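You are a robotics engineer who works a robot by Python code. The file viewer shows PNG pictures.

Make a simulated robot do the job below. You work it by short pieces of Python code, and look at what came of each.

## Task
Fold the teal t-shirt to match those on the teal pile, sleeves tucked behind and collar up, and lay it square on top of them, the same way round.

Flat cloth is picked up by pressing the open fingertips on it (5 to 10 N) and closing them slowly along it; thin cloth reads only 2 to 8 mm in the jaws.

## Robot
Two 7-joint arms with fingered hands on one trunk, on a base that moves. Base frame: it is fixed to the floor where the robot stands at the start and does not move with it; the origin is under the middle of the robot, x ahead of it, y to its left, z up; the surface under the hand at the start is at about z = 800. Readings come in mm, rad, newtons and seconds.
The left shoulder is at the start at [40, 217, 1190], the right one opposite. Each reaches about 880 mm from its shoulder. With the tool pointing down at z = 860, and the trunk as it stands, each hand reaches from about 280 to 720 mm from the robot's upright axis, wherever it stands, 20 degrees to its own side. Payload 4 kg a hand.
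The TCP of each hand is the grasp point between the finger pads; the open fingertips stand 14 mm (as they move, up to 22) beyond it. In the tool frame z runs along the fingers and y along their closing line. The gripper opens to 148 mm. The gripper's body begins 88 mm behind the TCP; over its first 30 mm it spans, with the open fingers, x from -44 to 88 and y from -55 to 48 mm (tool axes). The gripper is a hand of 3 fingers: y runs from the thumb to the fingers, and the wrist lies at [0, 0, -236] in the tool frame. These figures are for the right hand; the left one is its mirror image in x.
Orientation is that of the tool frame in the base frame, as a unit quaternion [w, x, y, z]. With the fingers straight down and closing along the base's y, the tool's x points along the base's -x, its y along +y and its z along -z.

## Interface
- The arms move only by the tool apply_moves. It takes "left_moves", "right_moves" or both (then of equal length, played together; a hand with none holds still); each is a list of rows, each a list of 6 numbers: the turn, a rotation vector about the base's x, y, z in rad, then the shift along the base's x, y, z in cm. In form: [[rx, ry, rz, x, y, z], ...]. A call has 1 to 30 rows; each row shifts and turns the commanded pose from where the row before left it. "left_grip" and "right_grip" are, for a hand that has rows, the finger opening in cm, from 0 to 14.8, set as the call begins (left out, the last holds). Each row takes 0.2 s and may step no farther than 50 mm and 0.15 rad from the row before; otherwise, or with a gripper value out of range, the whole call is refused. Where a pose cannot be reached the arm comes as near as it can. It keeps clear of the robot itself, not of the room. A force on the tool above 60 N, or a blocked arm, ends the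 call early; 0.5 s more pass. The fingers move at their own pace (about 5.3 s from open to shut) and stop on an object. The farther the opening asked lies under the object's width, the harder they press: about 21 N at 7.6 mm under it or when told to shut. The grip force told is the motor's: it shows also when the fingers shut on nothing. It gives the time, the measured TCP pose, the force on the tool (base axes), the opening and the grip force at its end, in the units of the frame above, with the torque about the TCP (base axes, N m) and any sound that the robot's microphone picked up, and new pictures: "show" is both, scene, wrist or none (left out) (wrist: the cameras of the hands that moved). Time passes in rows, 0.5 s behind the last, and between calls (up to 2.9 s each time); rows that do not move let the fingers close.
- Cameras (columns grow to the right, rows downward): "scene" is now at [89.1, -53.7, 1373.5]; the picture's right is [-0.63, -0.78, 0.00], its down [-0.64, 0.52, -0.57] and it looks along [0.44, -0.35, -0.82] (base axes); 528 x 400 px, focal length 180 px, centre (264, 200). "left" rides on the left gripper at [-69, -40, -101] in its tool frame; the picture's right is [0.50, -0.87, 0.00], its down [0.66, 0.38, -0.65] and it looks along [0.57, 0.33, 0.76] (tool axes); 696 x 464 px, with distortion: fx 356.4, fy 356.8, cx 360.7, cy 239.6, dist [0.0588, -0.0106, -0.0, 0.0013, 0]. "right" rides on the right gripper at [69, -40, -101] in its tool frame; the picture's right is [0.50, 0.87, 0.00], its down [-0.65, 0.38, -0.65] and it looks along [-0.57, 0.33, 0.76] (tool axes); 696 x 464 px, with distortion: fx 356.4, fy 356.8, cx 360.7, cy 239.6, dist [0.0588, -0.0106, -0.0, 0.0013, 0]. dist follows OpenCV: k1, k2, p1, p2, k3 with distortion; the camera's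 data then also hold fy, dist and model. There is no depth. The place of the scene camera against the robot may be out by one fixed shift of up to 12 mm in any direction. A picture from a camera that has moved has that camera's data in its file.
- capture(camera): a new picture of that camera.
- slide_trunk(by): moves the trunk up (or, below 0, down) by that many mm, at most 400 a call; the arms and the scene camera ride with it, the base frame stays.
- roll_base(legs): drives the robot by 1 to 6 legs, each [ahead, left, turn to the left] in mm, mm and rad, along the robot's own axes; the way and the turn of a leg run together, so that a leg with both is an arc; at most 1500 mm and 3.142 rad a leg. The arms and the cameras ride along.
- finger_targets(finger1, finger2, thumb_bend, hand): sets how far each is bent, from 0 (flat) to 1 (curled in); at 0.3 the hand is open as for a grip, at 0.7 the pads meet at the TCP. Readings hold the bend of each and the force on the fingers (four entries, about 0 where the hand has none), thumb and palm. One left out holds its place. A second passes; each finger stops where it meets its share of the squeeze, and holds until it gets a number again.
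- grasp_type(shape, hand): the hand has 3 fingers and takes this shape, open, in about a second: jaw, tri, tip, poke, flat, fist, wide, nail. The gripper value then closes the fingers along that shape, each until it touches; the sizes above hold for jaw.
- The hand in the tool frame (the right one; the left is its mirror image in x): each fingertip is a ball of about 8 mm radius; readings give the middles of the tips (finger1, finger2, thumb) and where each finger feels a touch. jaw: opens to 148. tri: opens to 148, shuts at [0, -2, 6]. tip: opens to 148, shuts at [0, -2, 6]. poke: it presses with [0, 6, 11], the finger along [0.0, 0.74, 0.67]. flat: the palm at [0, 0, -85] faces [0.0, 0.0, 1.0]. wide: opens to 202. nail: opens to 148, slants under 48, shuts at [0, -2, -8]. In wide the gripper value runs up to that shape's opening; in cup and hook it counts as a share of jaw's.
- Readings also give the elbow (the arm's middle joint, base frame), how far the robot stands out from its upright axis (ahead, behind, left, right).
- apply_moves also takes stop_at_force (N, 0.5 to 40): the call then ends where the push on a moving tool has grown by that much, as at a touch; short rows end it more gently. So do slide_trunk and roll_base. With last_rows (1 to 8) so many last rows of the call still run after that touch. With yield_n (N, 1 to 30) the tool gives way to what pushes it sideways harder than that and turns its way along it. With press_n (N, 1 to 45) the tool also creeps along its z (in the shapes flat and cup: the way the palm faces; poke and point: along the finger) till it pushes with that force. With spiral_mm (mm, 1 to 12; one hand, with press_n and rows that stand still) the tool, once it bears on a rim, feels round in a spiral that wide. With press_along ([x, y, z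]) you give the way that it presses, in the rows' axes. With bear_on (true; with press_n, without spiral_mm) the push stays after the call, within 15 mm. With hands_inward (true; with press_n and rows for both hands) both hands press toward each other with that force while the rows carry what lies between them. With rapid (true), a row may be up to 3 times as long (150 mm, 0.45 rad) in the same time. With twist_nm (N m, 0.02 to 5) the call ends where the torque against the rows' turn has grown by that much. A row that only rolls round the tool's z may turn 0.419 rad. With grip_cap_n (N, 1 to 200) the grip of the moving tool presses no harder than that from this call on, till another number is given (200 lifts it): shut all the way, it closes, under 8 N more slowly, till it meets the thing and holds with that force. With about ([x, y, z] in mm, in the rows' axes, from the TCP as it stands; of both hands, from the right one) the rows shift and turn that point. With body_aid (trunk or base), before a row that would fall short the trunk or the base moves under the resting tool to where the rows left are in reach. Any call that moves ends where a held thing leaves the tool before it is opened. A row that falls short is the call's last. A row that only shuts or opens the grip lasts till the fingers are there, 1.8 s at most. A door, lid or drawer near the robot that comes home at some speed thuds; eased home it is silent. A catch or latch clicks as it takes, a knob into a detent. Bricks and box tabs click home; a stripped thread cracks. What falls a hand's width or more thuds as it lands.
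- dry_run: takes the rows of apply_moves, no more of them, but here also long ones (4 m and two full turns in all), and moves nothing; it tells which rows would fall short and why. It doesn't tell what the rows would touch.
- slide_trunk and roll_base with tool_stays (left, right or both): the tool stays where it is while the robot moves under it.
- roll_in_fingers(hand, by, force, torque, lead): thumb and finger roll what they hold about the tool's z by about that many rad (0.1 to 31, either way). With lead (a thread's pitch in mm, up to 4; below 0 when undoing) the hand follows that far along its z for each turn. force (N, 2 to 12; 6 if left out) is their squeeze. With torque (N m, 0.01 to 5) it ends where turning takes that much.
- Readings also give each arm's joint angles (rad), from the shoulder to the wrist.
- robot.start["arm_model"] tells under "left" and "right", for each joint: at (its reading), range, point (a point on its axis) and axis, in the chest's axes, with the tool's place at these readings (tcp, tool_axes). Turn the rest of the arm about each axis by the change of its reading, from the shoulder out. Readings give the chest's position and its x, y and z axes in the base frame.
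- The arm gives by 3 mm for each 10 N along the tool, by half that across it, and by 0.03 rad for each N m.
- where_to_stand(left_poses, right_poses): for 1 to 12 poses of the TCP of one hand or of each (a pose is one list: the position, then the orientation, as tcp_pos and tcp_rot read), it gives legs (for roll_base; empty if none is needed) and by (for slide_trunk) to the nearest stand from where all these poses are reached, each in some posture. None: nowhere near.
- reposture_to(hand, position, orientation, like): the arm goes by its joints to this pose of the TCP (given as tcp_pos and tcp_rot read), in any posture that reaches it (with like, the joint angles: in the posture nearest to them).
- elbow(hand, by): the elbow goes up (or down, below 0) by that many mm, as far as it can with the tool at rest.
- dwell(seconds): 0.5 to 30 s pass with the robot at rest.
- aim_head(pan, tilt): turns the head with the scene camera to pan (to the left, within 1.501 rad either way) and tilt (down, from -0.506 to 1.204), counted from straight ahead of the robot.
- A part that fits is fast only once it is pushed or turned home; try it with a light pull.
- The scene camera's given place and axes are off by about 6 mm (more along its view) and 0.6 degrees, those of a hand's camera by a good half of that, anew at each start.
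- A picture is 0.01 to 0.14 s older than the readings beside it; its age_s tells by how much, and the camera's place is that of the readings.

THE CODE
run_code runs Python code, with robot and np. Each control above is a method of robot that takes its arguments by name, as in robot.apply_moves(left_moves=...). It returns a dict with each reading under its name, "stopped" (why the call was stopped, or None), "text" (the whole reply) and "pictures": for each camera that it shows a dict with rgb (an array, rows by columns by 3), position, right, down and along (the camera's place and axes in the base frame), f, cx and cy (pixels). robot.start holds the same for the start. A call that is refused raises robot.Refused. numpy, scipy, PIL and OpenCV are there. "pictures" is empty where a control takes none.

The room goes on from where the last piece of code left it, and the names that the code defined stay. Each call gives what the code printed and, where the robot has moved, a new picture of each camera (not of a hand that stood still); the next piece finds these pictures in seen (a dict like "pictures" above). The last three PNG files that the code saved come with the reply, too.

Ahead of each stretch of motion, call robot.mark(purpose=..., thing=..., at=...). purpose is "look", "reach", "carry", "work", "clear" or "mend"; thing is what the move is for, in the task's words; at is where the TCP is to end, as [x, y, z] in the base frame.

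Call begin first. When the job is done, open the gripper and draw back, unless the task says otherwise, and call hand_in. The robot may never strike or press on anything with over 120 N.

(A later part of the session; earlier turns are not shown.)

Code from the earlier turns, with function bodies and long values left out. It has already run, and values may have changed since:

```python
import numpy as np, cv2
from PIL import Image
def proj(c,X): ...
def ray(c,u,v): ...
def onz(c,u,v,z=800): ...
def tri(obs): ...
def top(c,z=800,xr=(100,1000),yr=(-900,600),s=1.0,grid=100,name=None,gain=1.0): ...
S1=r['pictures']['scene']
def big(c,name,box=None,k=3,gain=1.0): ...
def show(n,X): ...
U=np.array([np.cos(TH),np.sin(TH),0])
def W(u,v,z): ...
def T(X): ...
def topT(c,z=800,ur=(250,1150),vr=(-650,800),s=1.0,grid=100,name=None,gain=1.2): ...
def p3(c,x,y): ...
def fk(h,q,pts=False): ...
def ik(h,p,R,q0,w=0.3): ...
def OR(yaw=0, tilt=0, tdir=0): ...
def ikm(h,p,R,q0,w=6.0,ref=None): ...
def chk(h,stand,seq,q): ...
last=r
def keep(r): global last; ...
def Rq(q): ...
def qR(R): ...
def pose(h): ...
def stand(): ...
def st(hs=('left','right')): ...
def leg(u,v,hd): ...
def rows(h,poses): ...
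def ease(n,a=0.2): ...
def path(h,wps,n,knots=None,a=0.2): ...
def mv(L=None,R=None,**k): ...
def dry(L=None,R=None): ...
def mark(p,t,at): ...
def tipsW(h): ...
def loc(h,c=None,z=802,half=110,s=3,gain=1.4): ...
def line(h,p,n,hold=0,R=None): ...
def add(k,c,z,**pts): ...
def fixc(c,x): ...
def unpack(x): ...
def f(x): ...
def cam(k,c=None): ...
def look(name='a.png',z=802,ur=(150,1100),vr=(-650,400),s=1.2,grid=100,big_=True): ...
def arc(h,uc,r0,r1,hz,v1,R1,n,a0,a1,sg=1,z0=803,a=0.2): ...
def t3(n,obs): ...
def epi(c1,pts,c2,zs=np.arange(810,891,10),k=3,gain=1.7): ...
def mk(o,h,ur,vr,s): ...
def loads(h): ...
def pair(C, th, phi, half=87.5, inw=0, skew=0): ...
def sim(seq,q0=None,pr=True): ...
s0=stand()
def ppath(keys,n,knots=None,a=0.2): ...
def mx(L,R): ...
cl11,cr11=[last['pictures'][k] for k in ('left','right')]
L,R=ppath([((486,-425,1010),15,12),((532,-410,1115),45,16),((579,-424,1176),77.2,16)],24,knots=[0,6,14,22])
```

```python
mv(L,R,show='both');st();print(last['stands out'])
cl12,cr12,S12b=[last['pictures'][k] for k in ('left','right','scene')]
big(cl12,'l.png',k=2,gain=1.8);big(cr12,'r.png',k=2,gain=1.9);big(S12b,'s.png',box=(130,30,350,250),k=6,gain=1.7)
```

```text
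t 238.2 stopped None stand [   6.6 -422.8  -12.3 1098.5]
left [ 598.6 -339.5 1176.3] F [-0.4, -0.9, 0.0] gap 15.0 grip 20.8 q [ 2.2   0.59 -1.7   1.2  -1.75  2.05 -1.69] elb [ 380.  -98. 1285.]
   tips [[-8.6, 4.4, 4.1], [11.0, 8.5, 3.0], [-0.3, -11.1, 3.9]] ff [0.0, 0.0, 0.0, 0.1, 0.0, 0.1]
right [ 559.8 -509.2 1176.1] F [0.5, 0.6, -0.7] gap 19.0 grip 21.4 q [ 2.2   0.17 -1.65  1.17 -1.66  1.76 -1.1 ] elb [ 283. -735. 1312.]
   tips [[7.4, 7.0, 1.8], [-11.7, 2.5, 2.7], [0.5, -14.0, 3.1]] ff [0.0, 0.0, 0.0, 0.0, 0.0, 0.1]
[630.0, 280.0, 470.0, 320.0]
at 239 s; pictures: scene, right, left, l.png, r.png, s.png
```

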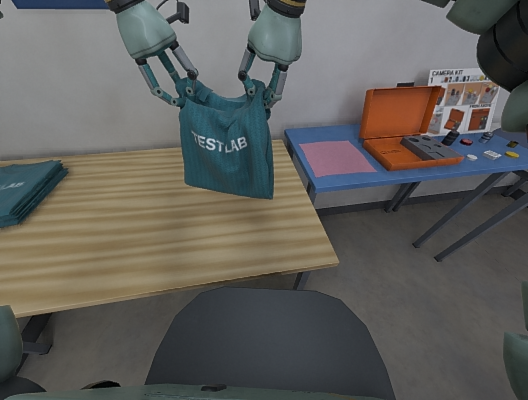

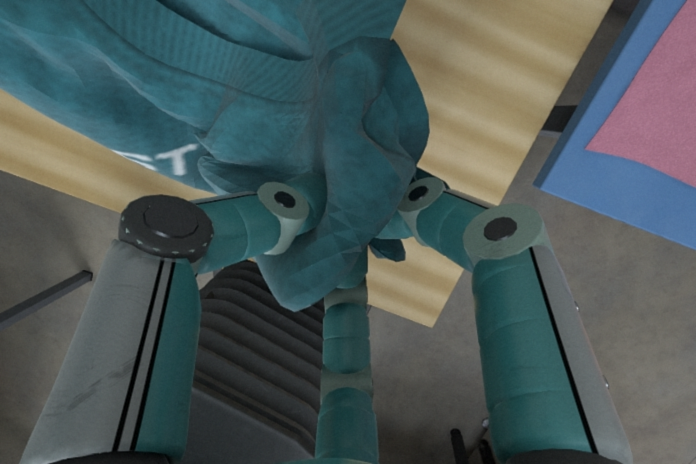

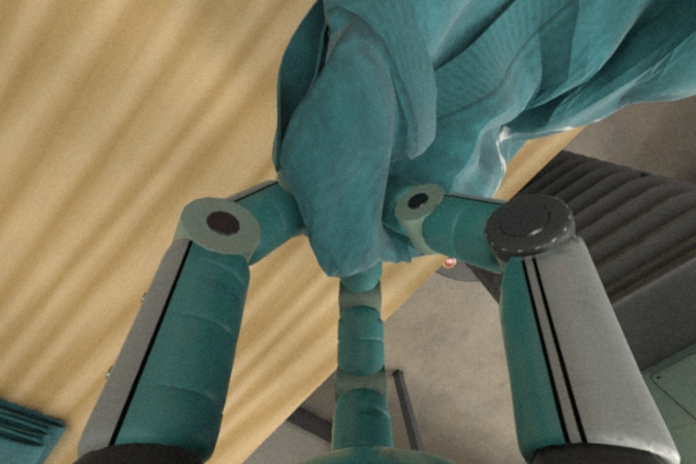

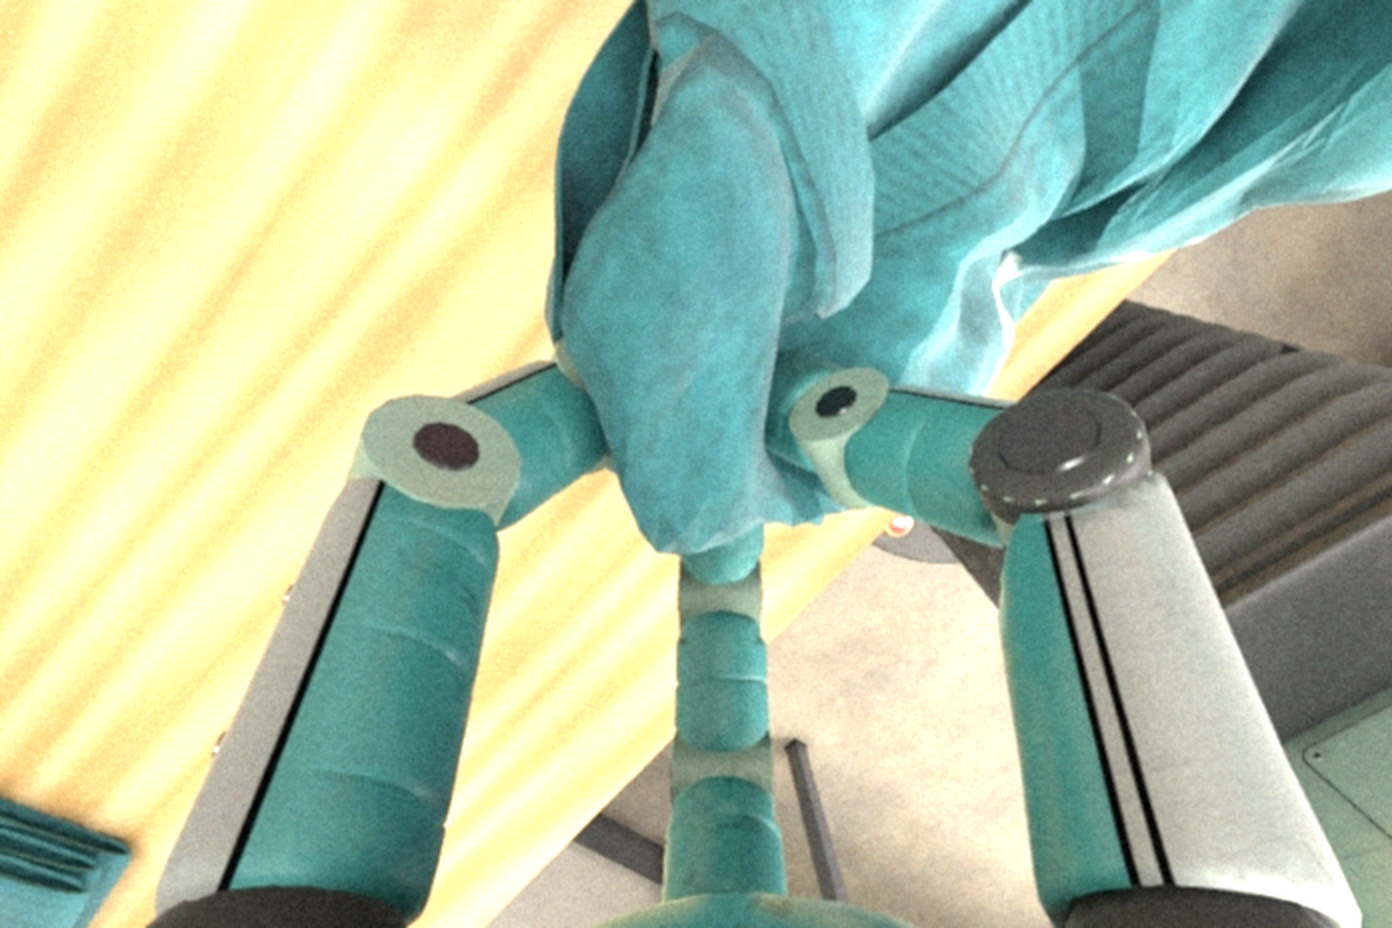

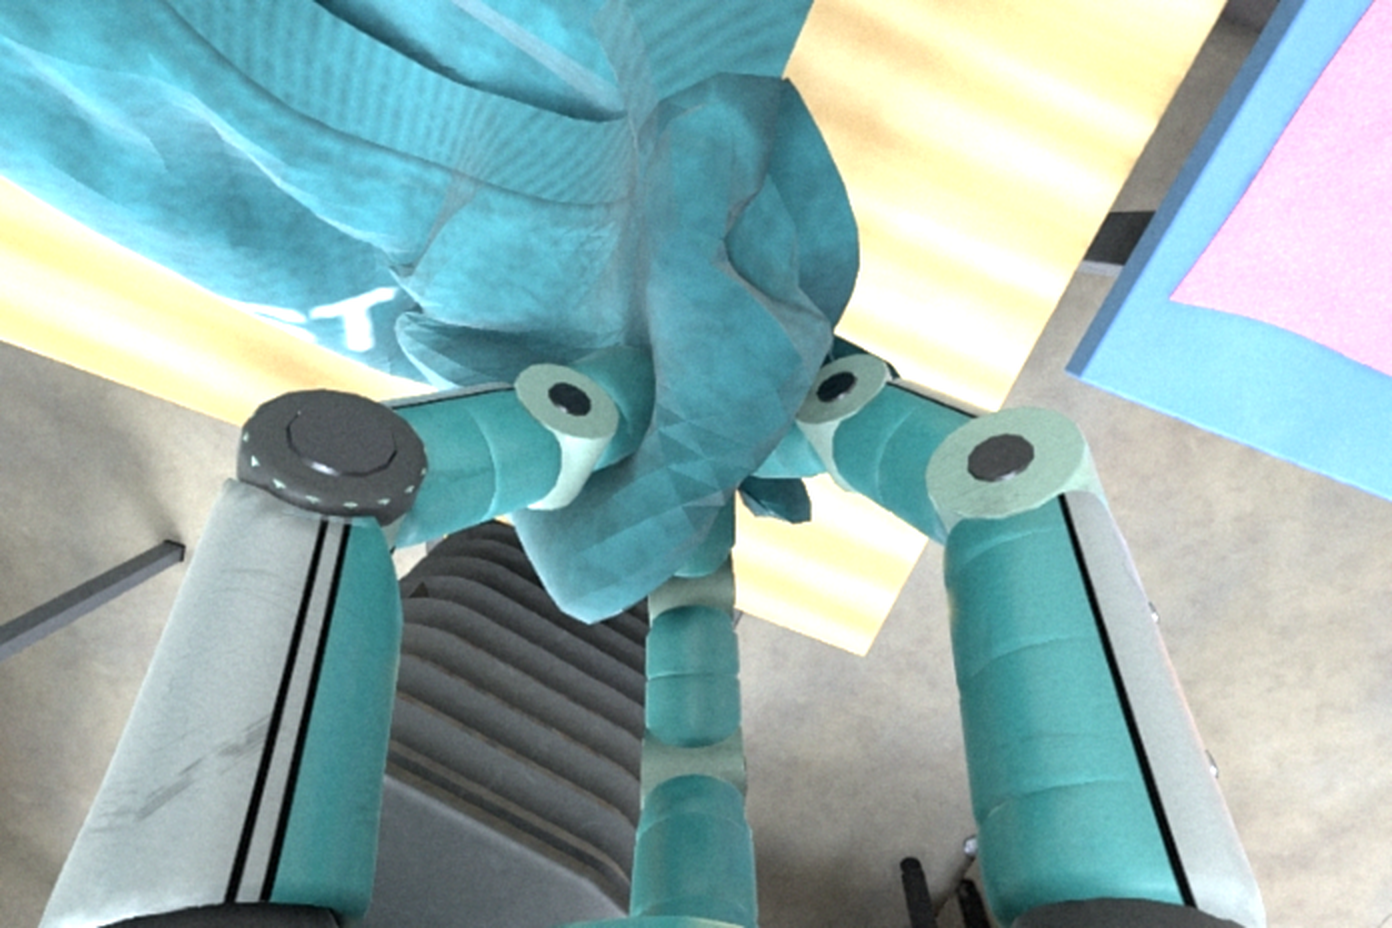

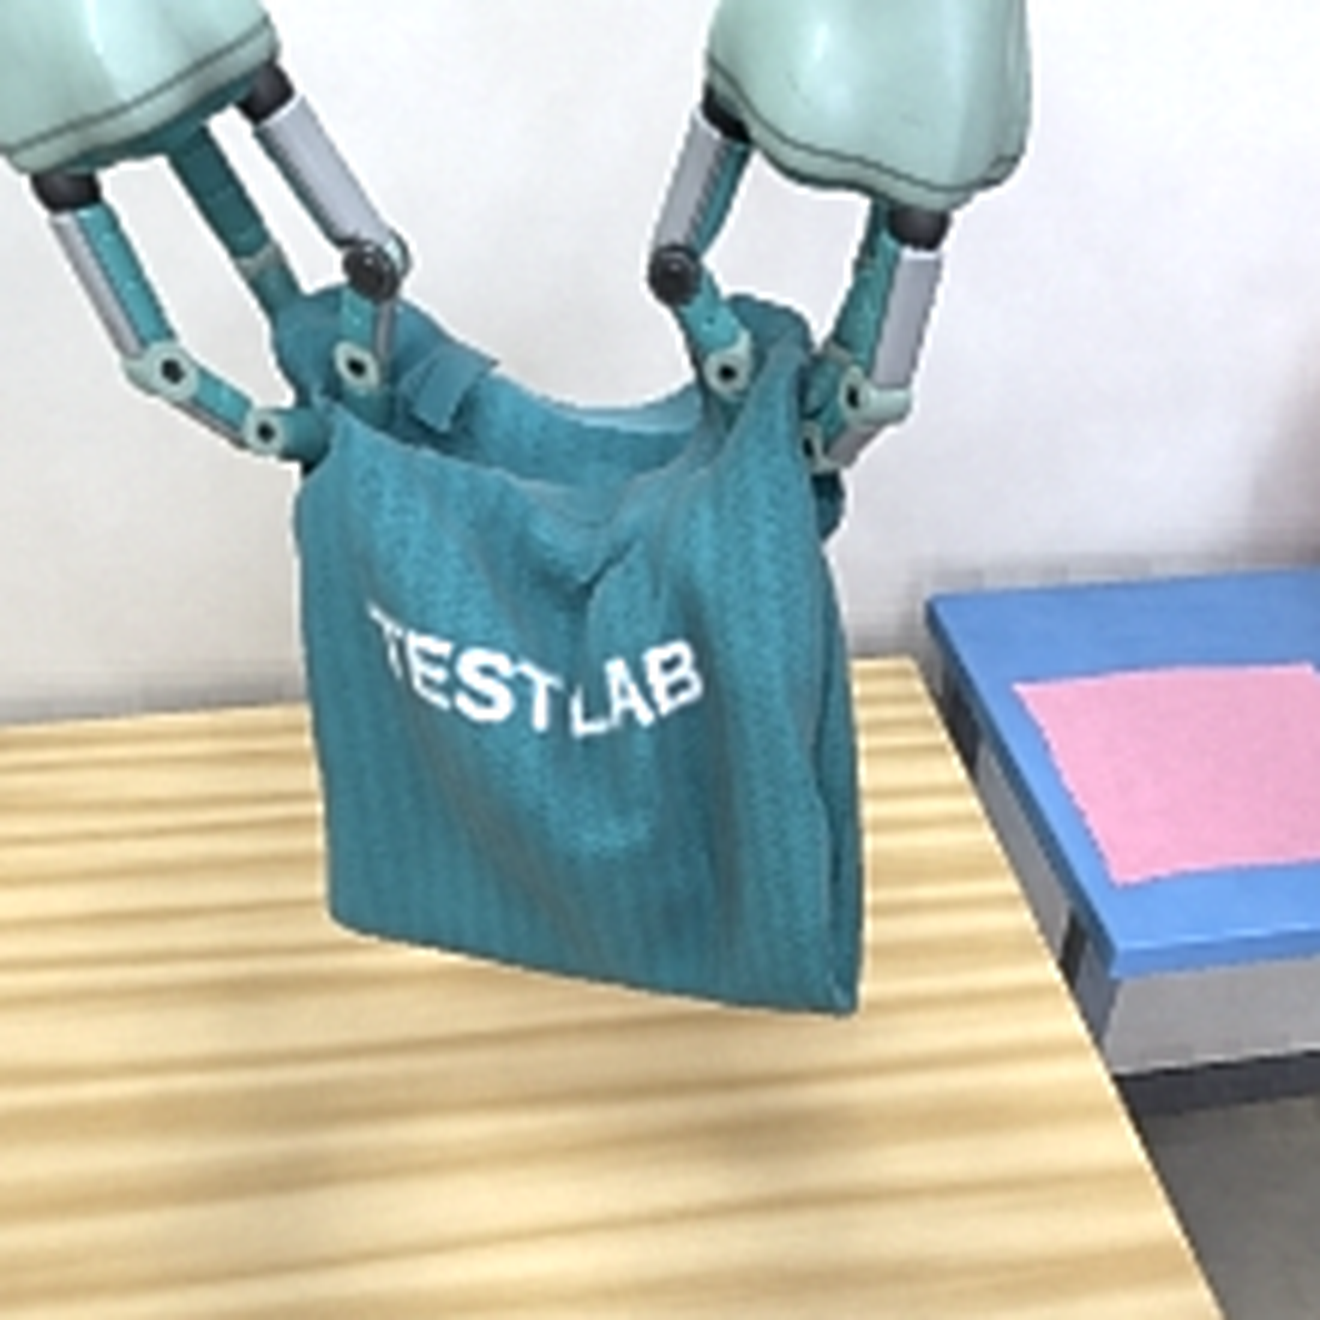

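```python
mark('carry','teal t-shirt',(600,400,1176))
lg=leg(52,235,4);print(lg)
keep(robot.roll_base(legs=[lg]));st();print(last['stands out'])
S32=robot.capture(camera='scene')['pictures']['scene']
big(S32,'s.png',k=3,gain=1.3)
topT(cam('scene',S32),z=846,ur=(520,1120),vr=(200,900),s=1.8,grid=50,gain=1.5,name='a.png');
```

```text
[-2.413910719099853, 661.6453036224618, 0.2848338435007088]
t 242.8 stopped None stand [  49.   243.7    4.1 1098.5]
left [ 597.7  485.9 1176.5] F [-0.3, -0.4, -0.3] gap 14.9 grip 21.0 q [ 2.2   0.59 -1.69  1.2  -1.75  2.05 -1.68] elb [ 323.  661. 1285.]
   tips [[-9.2, 2.8, 3.9], [10.1, 7.3, 2.5], [-0.3, -11.1, 3.9]] ff [0.1, 0.1, 0.0, 0.1, 0.0, 0.0]
right [ 606.8  312.5 1176. ] F [0.8, 0.4, -1.0] gap 19.0 grip 21.0 q [ 2.2   0.17 -1.65  1.18 -1.66  1.76 -1.1 ] elb [ 403.   20. 1312.]
   tips [[6.0, 7.1, 1.5], [-11.7, 2.5, 2.7], [0.5, -14.0, 3.1]] ff [0.0, 0.1, 0.0, 0.0, 0.1, 0.1]
[630.0, 280.0, 470.0, 320.0]
at 243 s; pictures: scene, right, left, s.png, a.png
```

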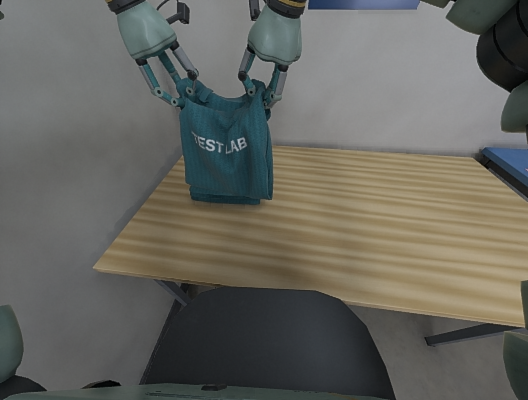

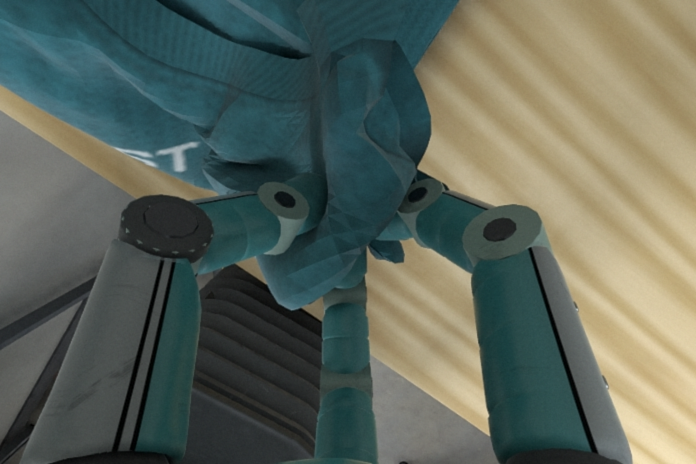

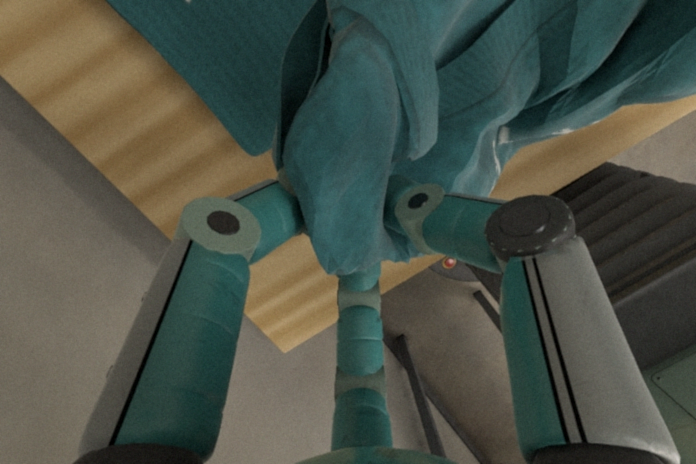

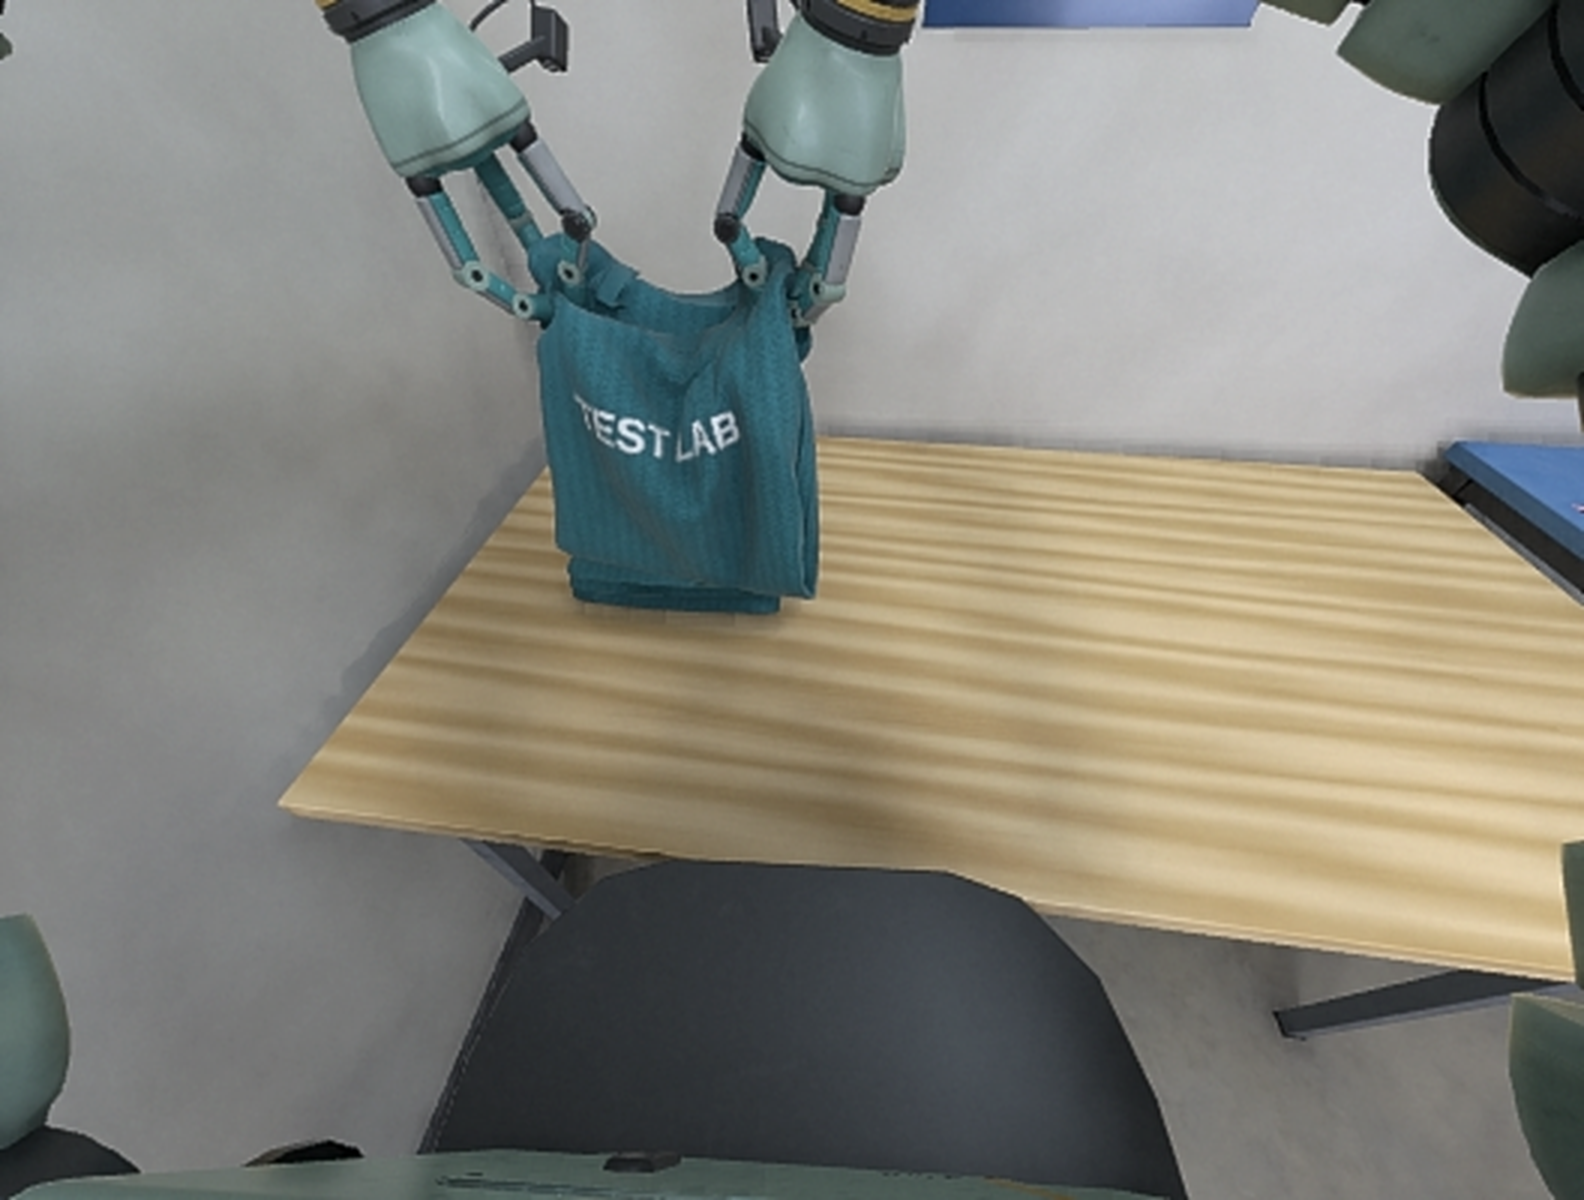

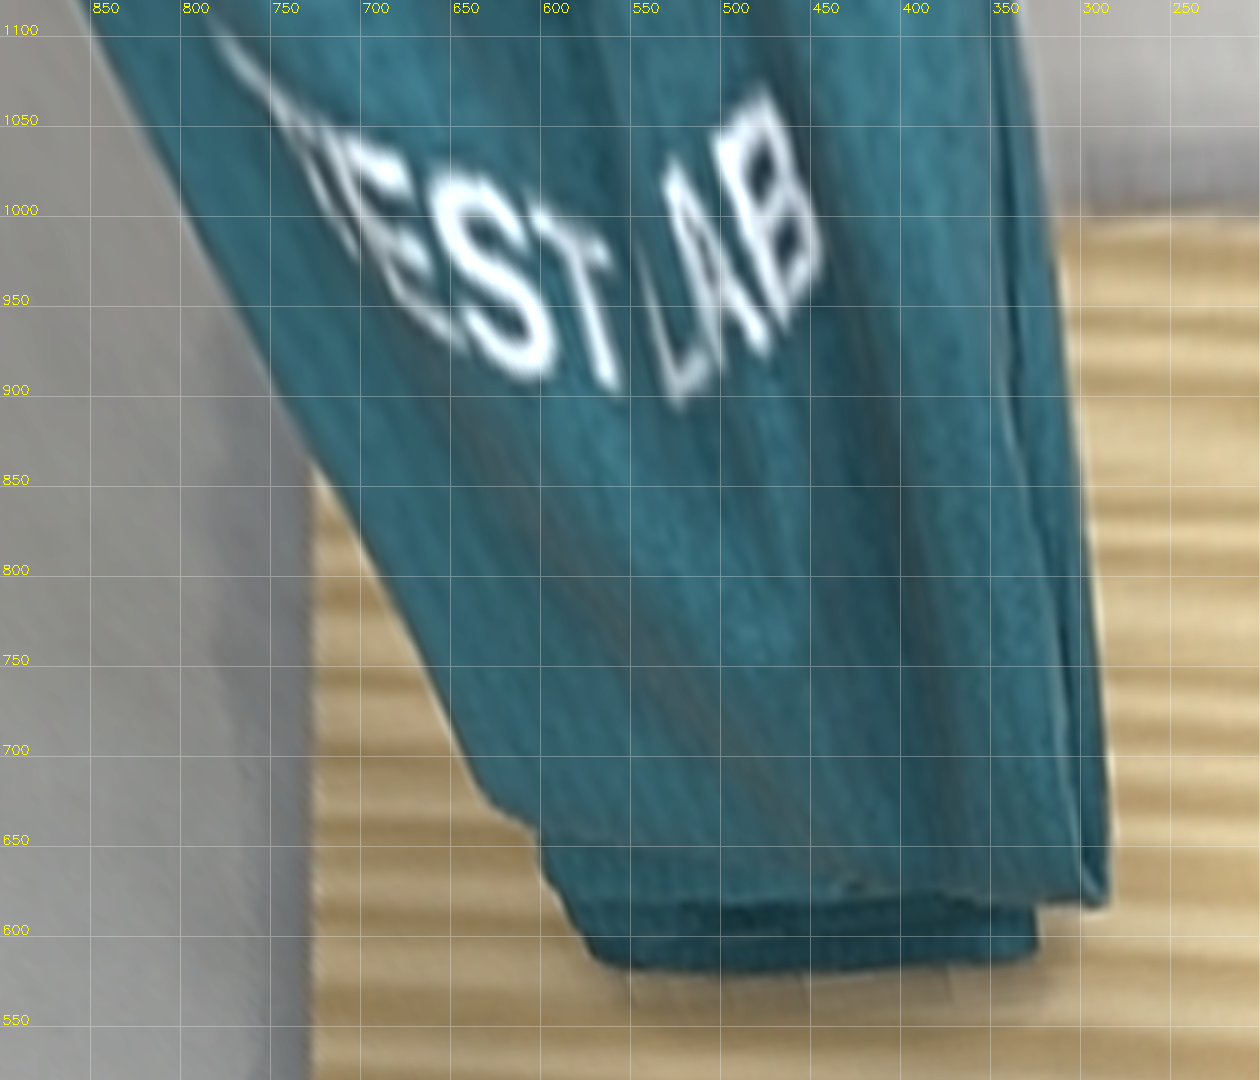

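```python
C32=cam('scene',S32);cl13=robot.capture(camera='left')['pictures']['left'];cr13=robot.capture(camera='right')['pictures']['right']
print('cam',np.round(T(C32['position'])))
print('table corner',np.round(T(onz(C32,92.6,267.3,800))),' left cam',np.round(T(onz(cam('left',cl13),285,353,800))))
for p in [(142,384),(160,340),(175,306)]: print('skirting',np.round(T(onz(C32,*p,0))))
def onu(c,a,b,u):
    d=ray(c,a,b);t=(u-c['position']@U)/(d@U);return T(c['position']+t*d)
for n,p in (('left corner',(185.3,181.8)),('right corner',(270.7,199)),('mid',(226,194))):
    print(n,[np.round(onu(C32,*p,u)).astype(int).tolist() for u in (560,580,600,620,640)])
A=topT(cam('left',cl13),z=846,ur=(540,800),vr=(480,760),s=3,grid=50,gain=1.8)
Image.fromarray(A).save('a.png')
big(S32,'s.png',box=(165,150,295,220),k=10,gain=1.8)
A=topT(cam('scene',S1),z=800,ur=(280,700),vr=(250,850),s=1.5,grid=50,gain=1.5);B=topT(C32,z=800,ur=(280,700),vr=(250,850),s=1.5,grid=50,gain=1.5)
Image.fromarray(np.hstack([A,B])).save('b.png')
```

```text
cam [ 167.  258. 1307.]
table corner [331. 773. 800.]  left cam [332. 773. 800.]
skirting [ 62. 870.   0.]
skirting [240. 870.   0.]
skirting [416. 863.   0.]
left corner [[560, 545, 950], [580, 559, 932], [600, 574, 913], [620, 589, 895], [640, 603, 877]]
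right corner [[560, 282, 905], [580, 283, 885], [600, 284, 864], [620, 285, 844], [640, 287, 823]]
mid [[560, 423, 911], [580, 432, 891], [600, 440, 871], [620, 449, 851], [640, 457, 831]]
at 244 s; pictures: a.png, s.png, b.png
```

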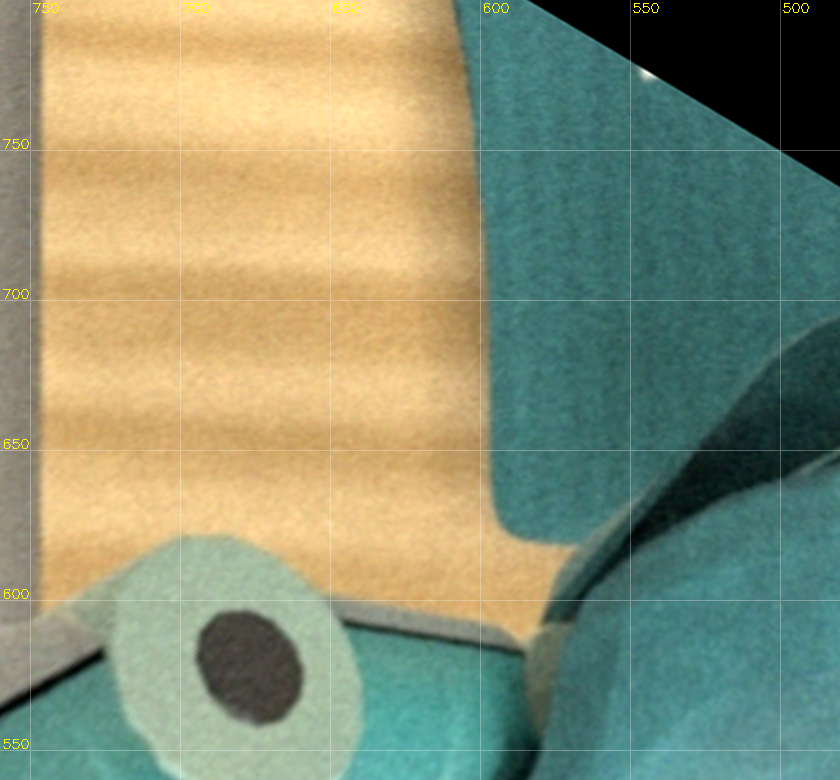

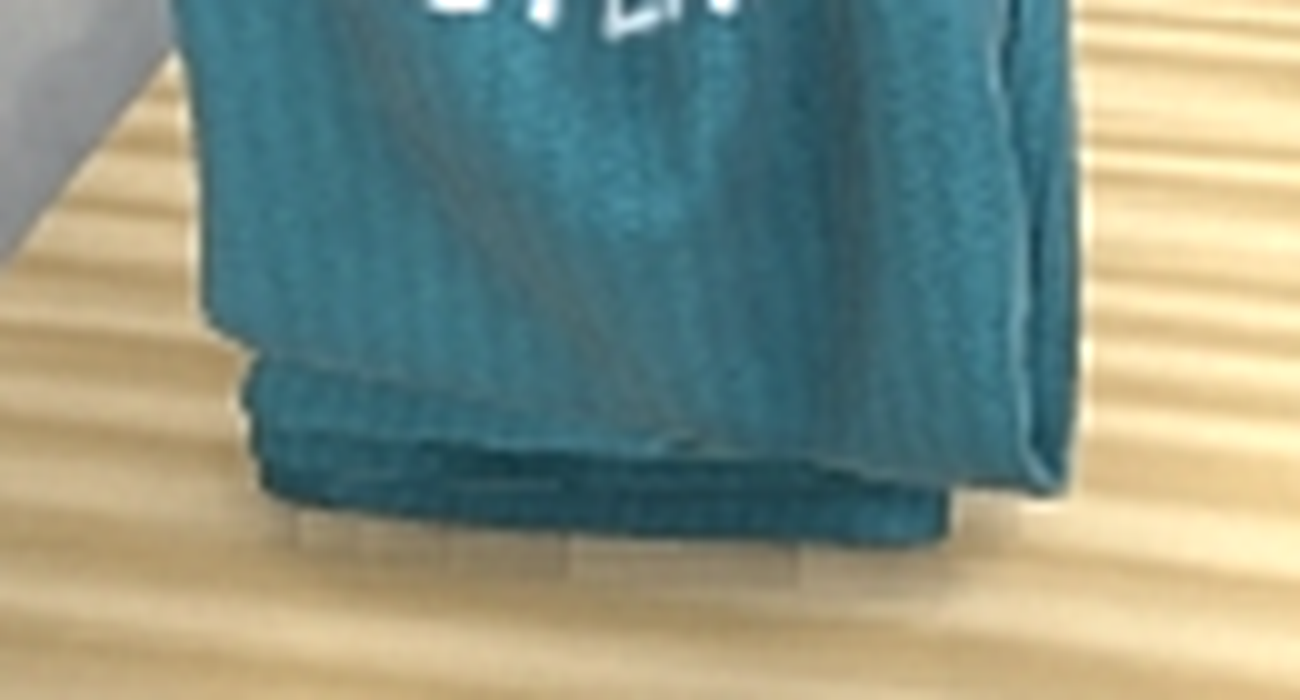

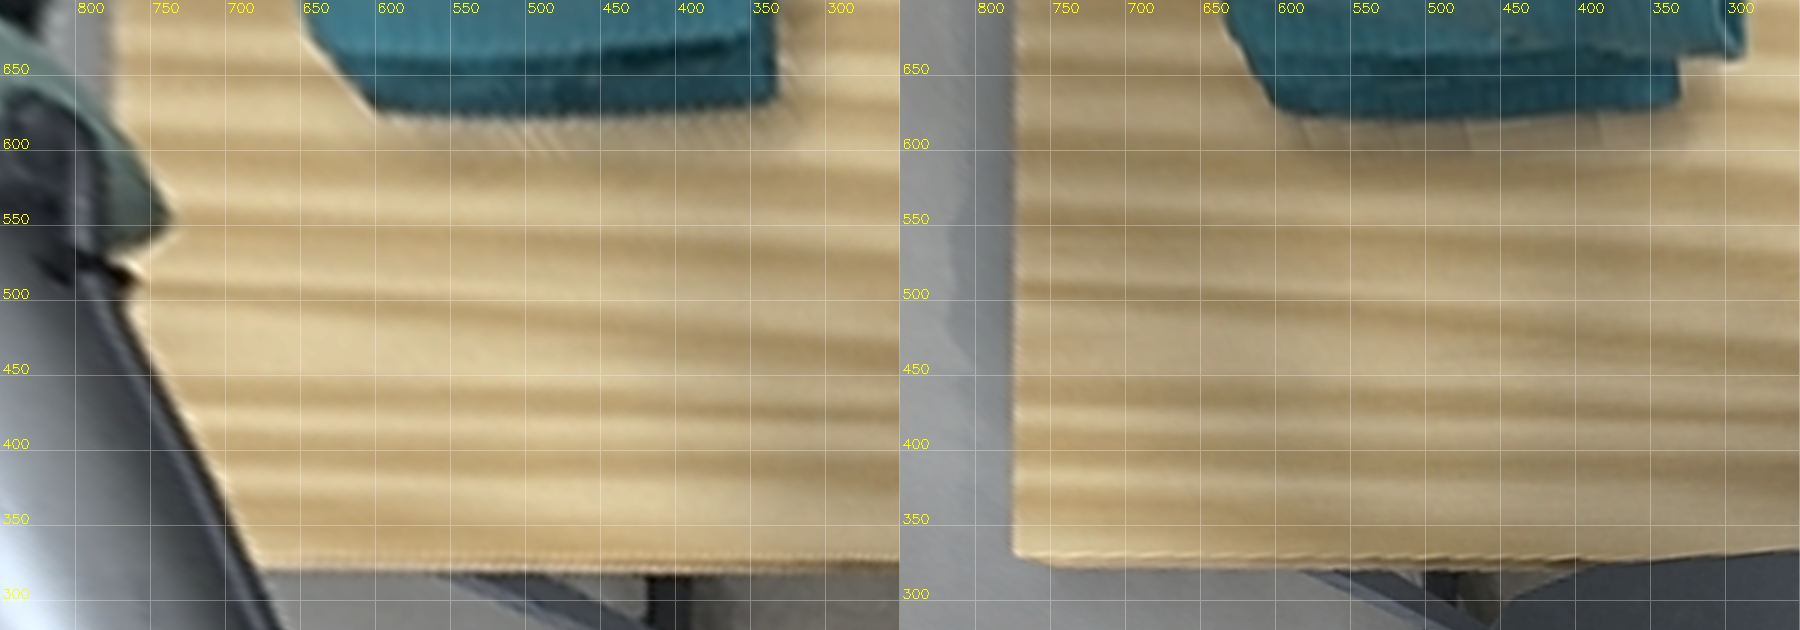

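```python
mark('carry','teal t-shirt',(638,478,1176))
lg=leg(85,322,4);print(lg)
keep(robot.roll_base(legs=[lg]));st();print(last['stands out'])
S33=robot.capture(camera='scene')['pictures']['scene'];C33=cam('scene',S33)
big(S33,'s.png',box=(150,40,320,230),k=7,gain=1.7)
```

```text
[41.40481754445471, 75.61968290521546, -0.001166156499291221]
t 245.9 stopped None stand [  83.8  328.4    3.8 1098.5]
left [ 631.8  564.5 1177. ] F [0.1, -1.0, 0.0] gap 14.9 grip 21.2 q [ 2.2   0.59 -1.69  1.2  -1.75  2.05 -1.68] elb [ 357.  740. 1285.]
   tips [[-9.2, 2.8, 3.9], [10.1, 7.3, 2.5], [-0.3, -11.1, 3.9]] ff [0.0, 0.0, 0.0, 0.1, 0.0, 0.0]
right [ 640.5  391.  1176.9] F [1.1, 1.1, -1.0] gap 19.0 grip 20.7 q [ 2.2   0.17 -1.65  1.18 -1.66  1.76 -1.1 ] elb [ 437.   99. 1312.]
   tips [[6.0, 7.1, 1.5], [-11.7, 2.5, 2.7], [0.5, -14.0, 3.1]] ff [0.0, 0.1, 0.0, 0.1, 0.1, 0.1]
[630.0, 280.0, 470.0, 320.0]
at 246 s; pictures: scene, right, left, s.png
```

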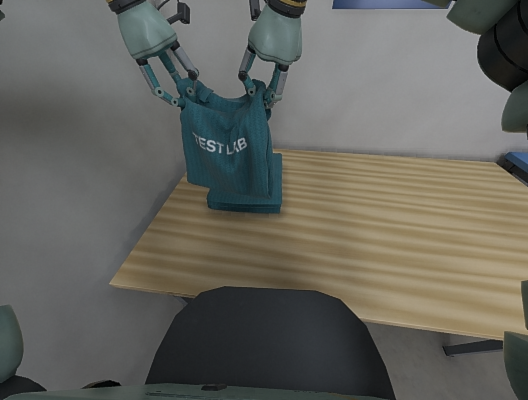

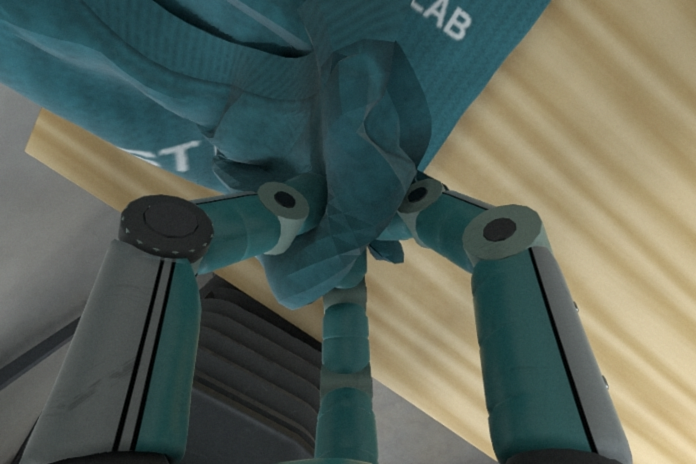

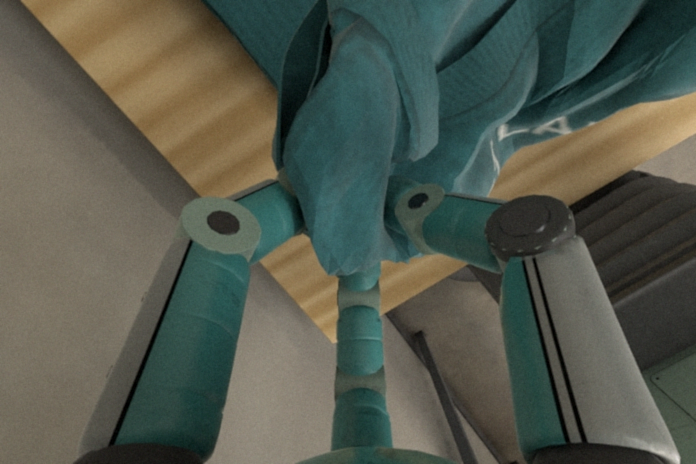

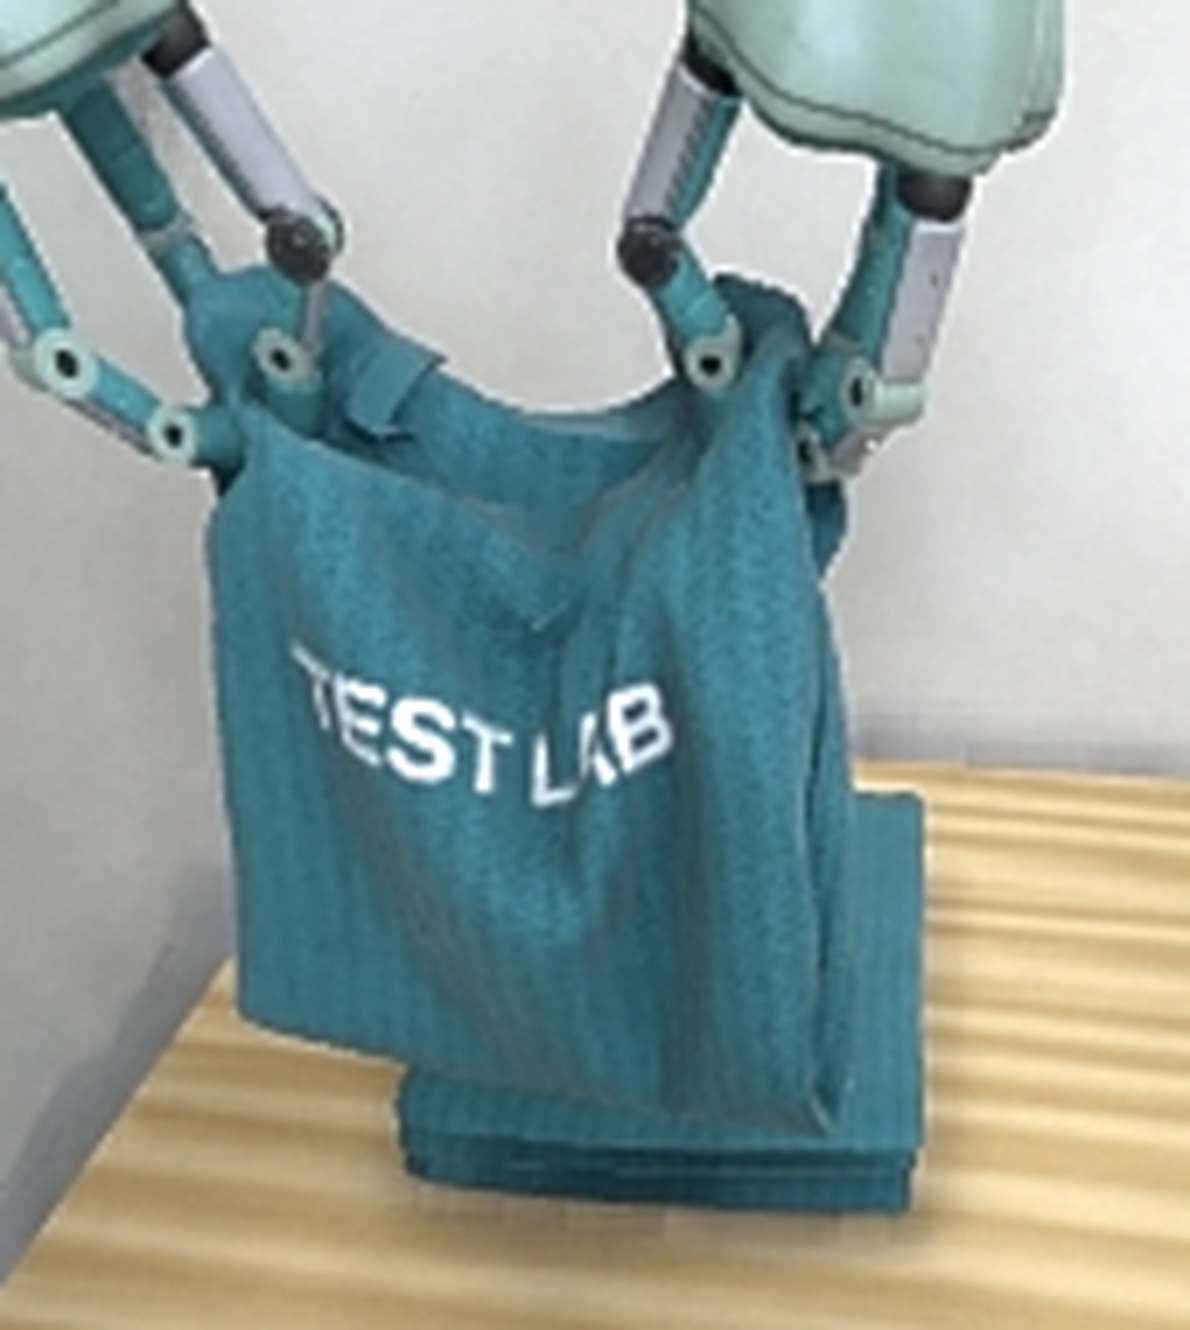

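```python
mark('carry','teal t-shirt',(660,456,1165))
L,R=ppath([((660,456,1166),93.5,18,99,0,-9)],8);mx(L,R)
mv(L,R,show='scene');st();print(last['stands out'])
S34=last['pictures']['scene'];C34=cam('scene',S34)
big(S34,'s.png',box=(150,40,320,230),k=7,gain=1.7)
```

```text
max row [0.006, 0.46, 0.005, 0.62]
t 248.9 stopped None stand [  83.8  328.4    3.8 1098.5]
left [ 654.8  556.  1156.7] F [-1.0, -1.0, 0.4] gap 14.9 grip 20.5 q [ 2.14  0.58 -1.66  1.22 -1.77  1.95 -1.61] elb [ 369.  736. 1272.]
   tips [[-9.2, 2.8, 3.9], [10.1, 7.3, 2.5], [-0.3, -11.1, 3.9]] ff [0.0, 0.0, 0.0, 0.0, 0.0, 0.0]
right [ 666.7  359.3 1174. ] F [0.3, 1.5, -0.7] gap 19.0 grip 20.8 q [ 2.19  0.23 -1.67  1.17 -1.68  1.74 -1.18] elb [ 440.   78. 1306.]
   tips [[6.0, 7.1, 1.5], [-11.7, 2.5, 2.7], [0.5, -14.0, 3.1]] ff [0.0, 0.1, 0.0, 0.0, 0.0, 0.0]
[640.0, 280.0, 460.0, 340.0]
at 249 s; pictures: scene, right, left, s.png
```

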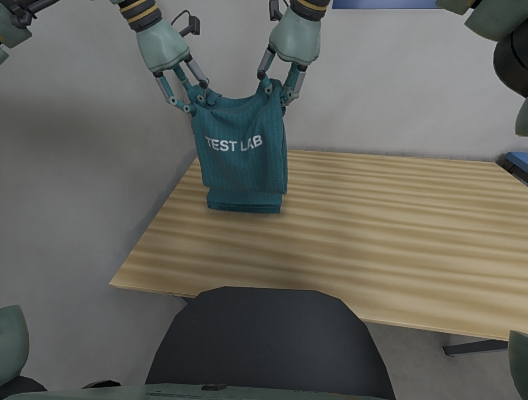

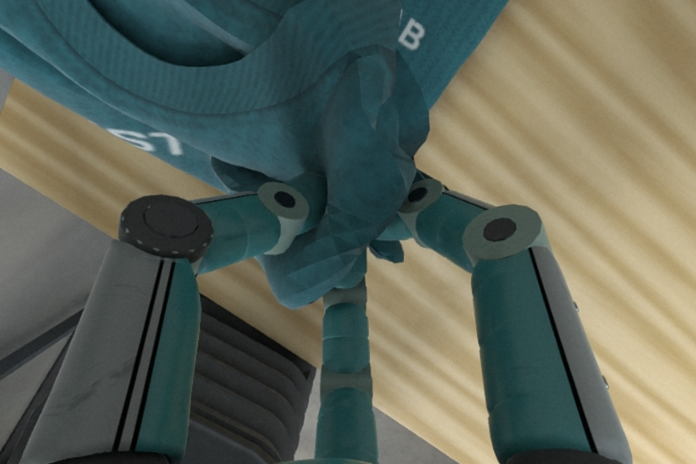

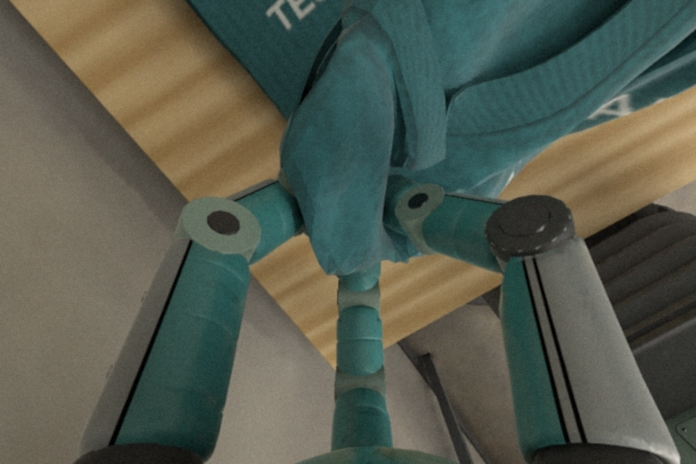

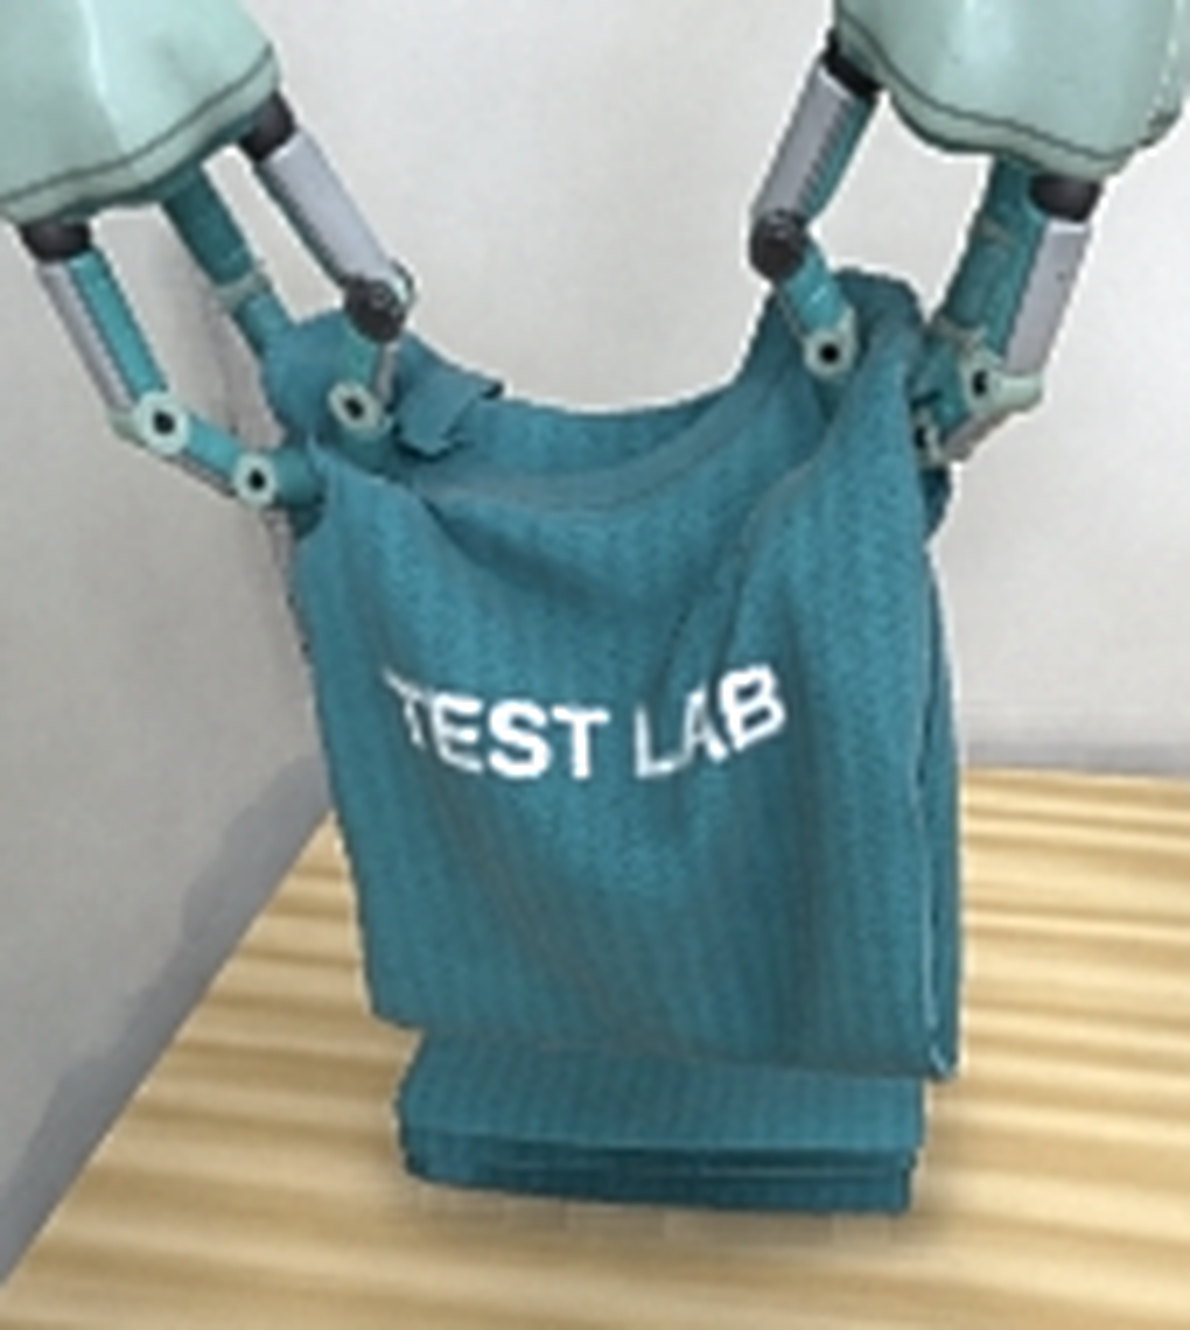

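```python
S35=robot.capture(camera='scene')['pictures']['scene'];C35=cam('scene',S35)
def ovl(c,box,k,polys,gain=1.7):
    o=cv2.resize(np.clip(c['rgb']*gain,0,255).astype(np.uint8)[box[1]:box[3],box[0]:box[2]],None,fx=k,fy=k,interpolation=cv2.INTER_CUBIC)
    for P,col in polys:
        q=np.array([(proj(c,W(*p))+0.5-box[:2])*k for p in P])
        if np.isfinite(q).all(): cv2.polylines(o,[q.astype(np.int32)],False,col,1)
    return o
PILE=[(633,328,846),(624,420,846),(619,520,846),(621,597,846),(700,598,846),(790,610,846),(900,621,846),(938,622,846),(940,575,846),(958,550,846),(953,480,846),(972,405,846),(958,348,846),(890,336,846),(790,333,846),(633,328,846)]
Image.fromarray(ovl(C35,np.array([180,150,310,225]),10,[(PILE,(255,0,0))])).save('s.png')
for n,p in (('left corner',(150+376/7-.5,40+1016/7-.5)),('right corner',(150+952/7-.5,40+1078/7-.5))):
    print(n,[np.round(onu(C34,*p,u)).astype(int).tolist() for u in (590,600,610,620,630,640,650)])
```

```text
left corner [[590, 565, 948], [600, 571, 939], [610, 577, 930], [620, 583, 921], [630, 589, 911], [640, 595, 902], [650, 601, 893]]
right corner [[590, 317, 938], [600, 317, 929], [610, 316, 919], [620, 316, 910], [630, 315, 900], [640, 315, 891], [650, 314, 881]]
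at 249 s; pictures: s.png
```

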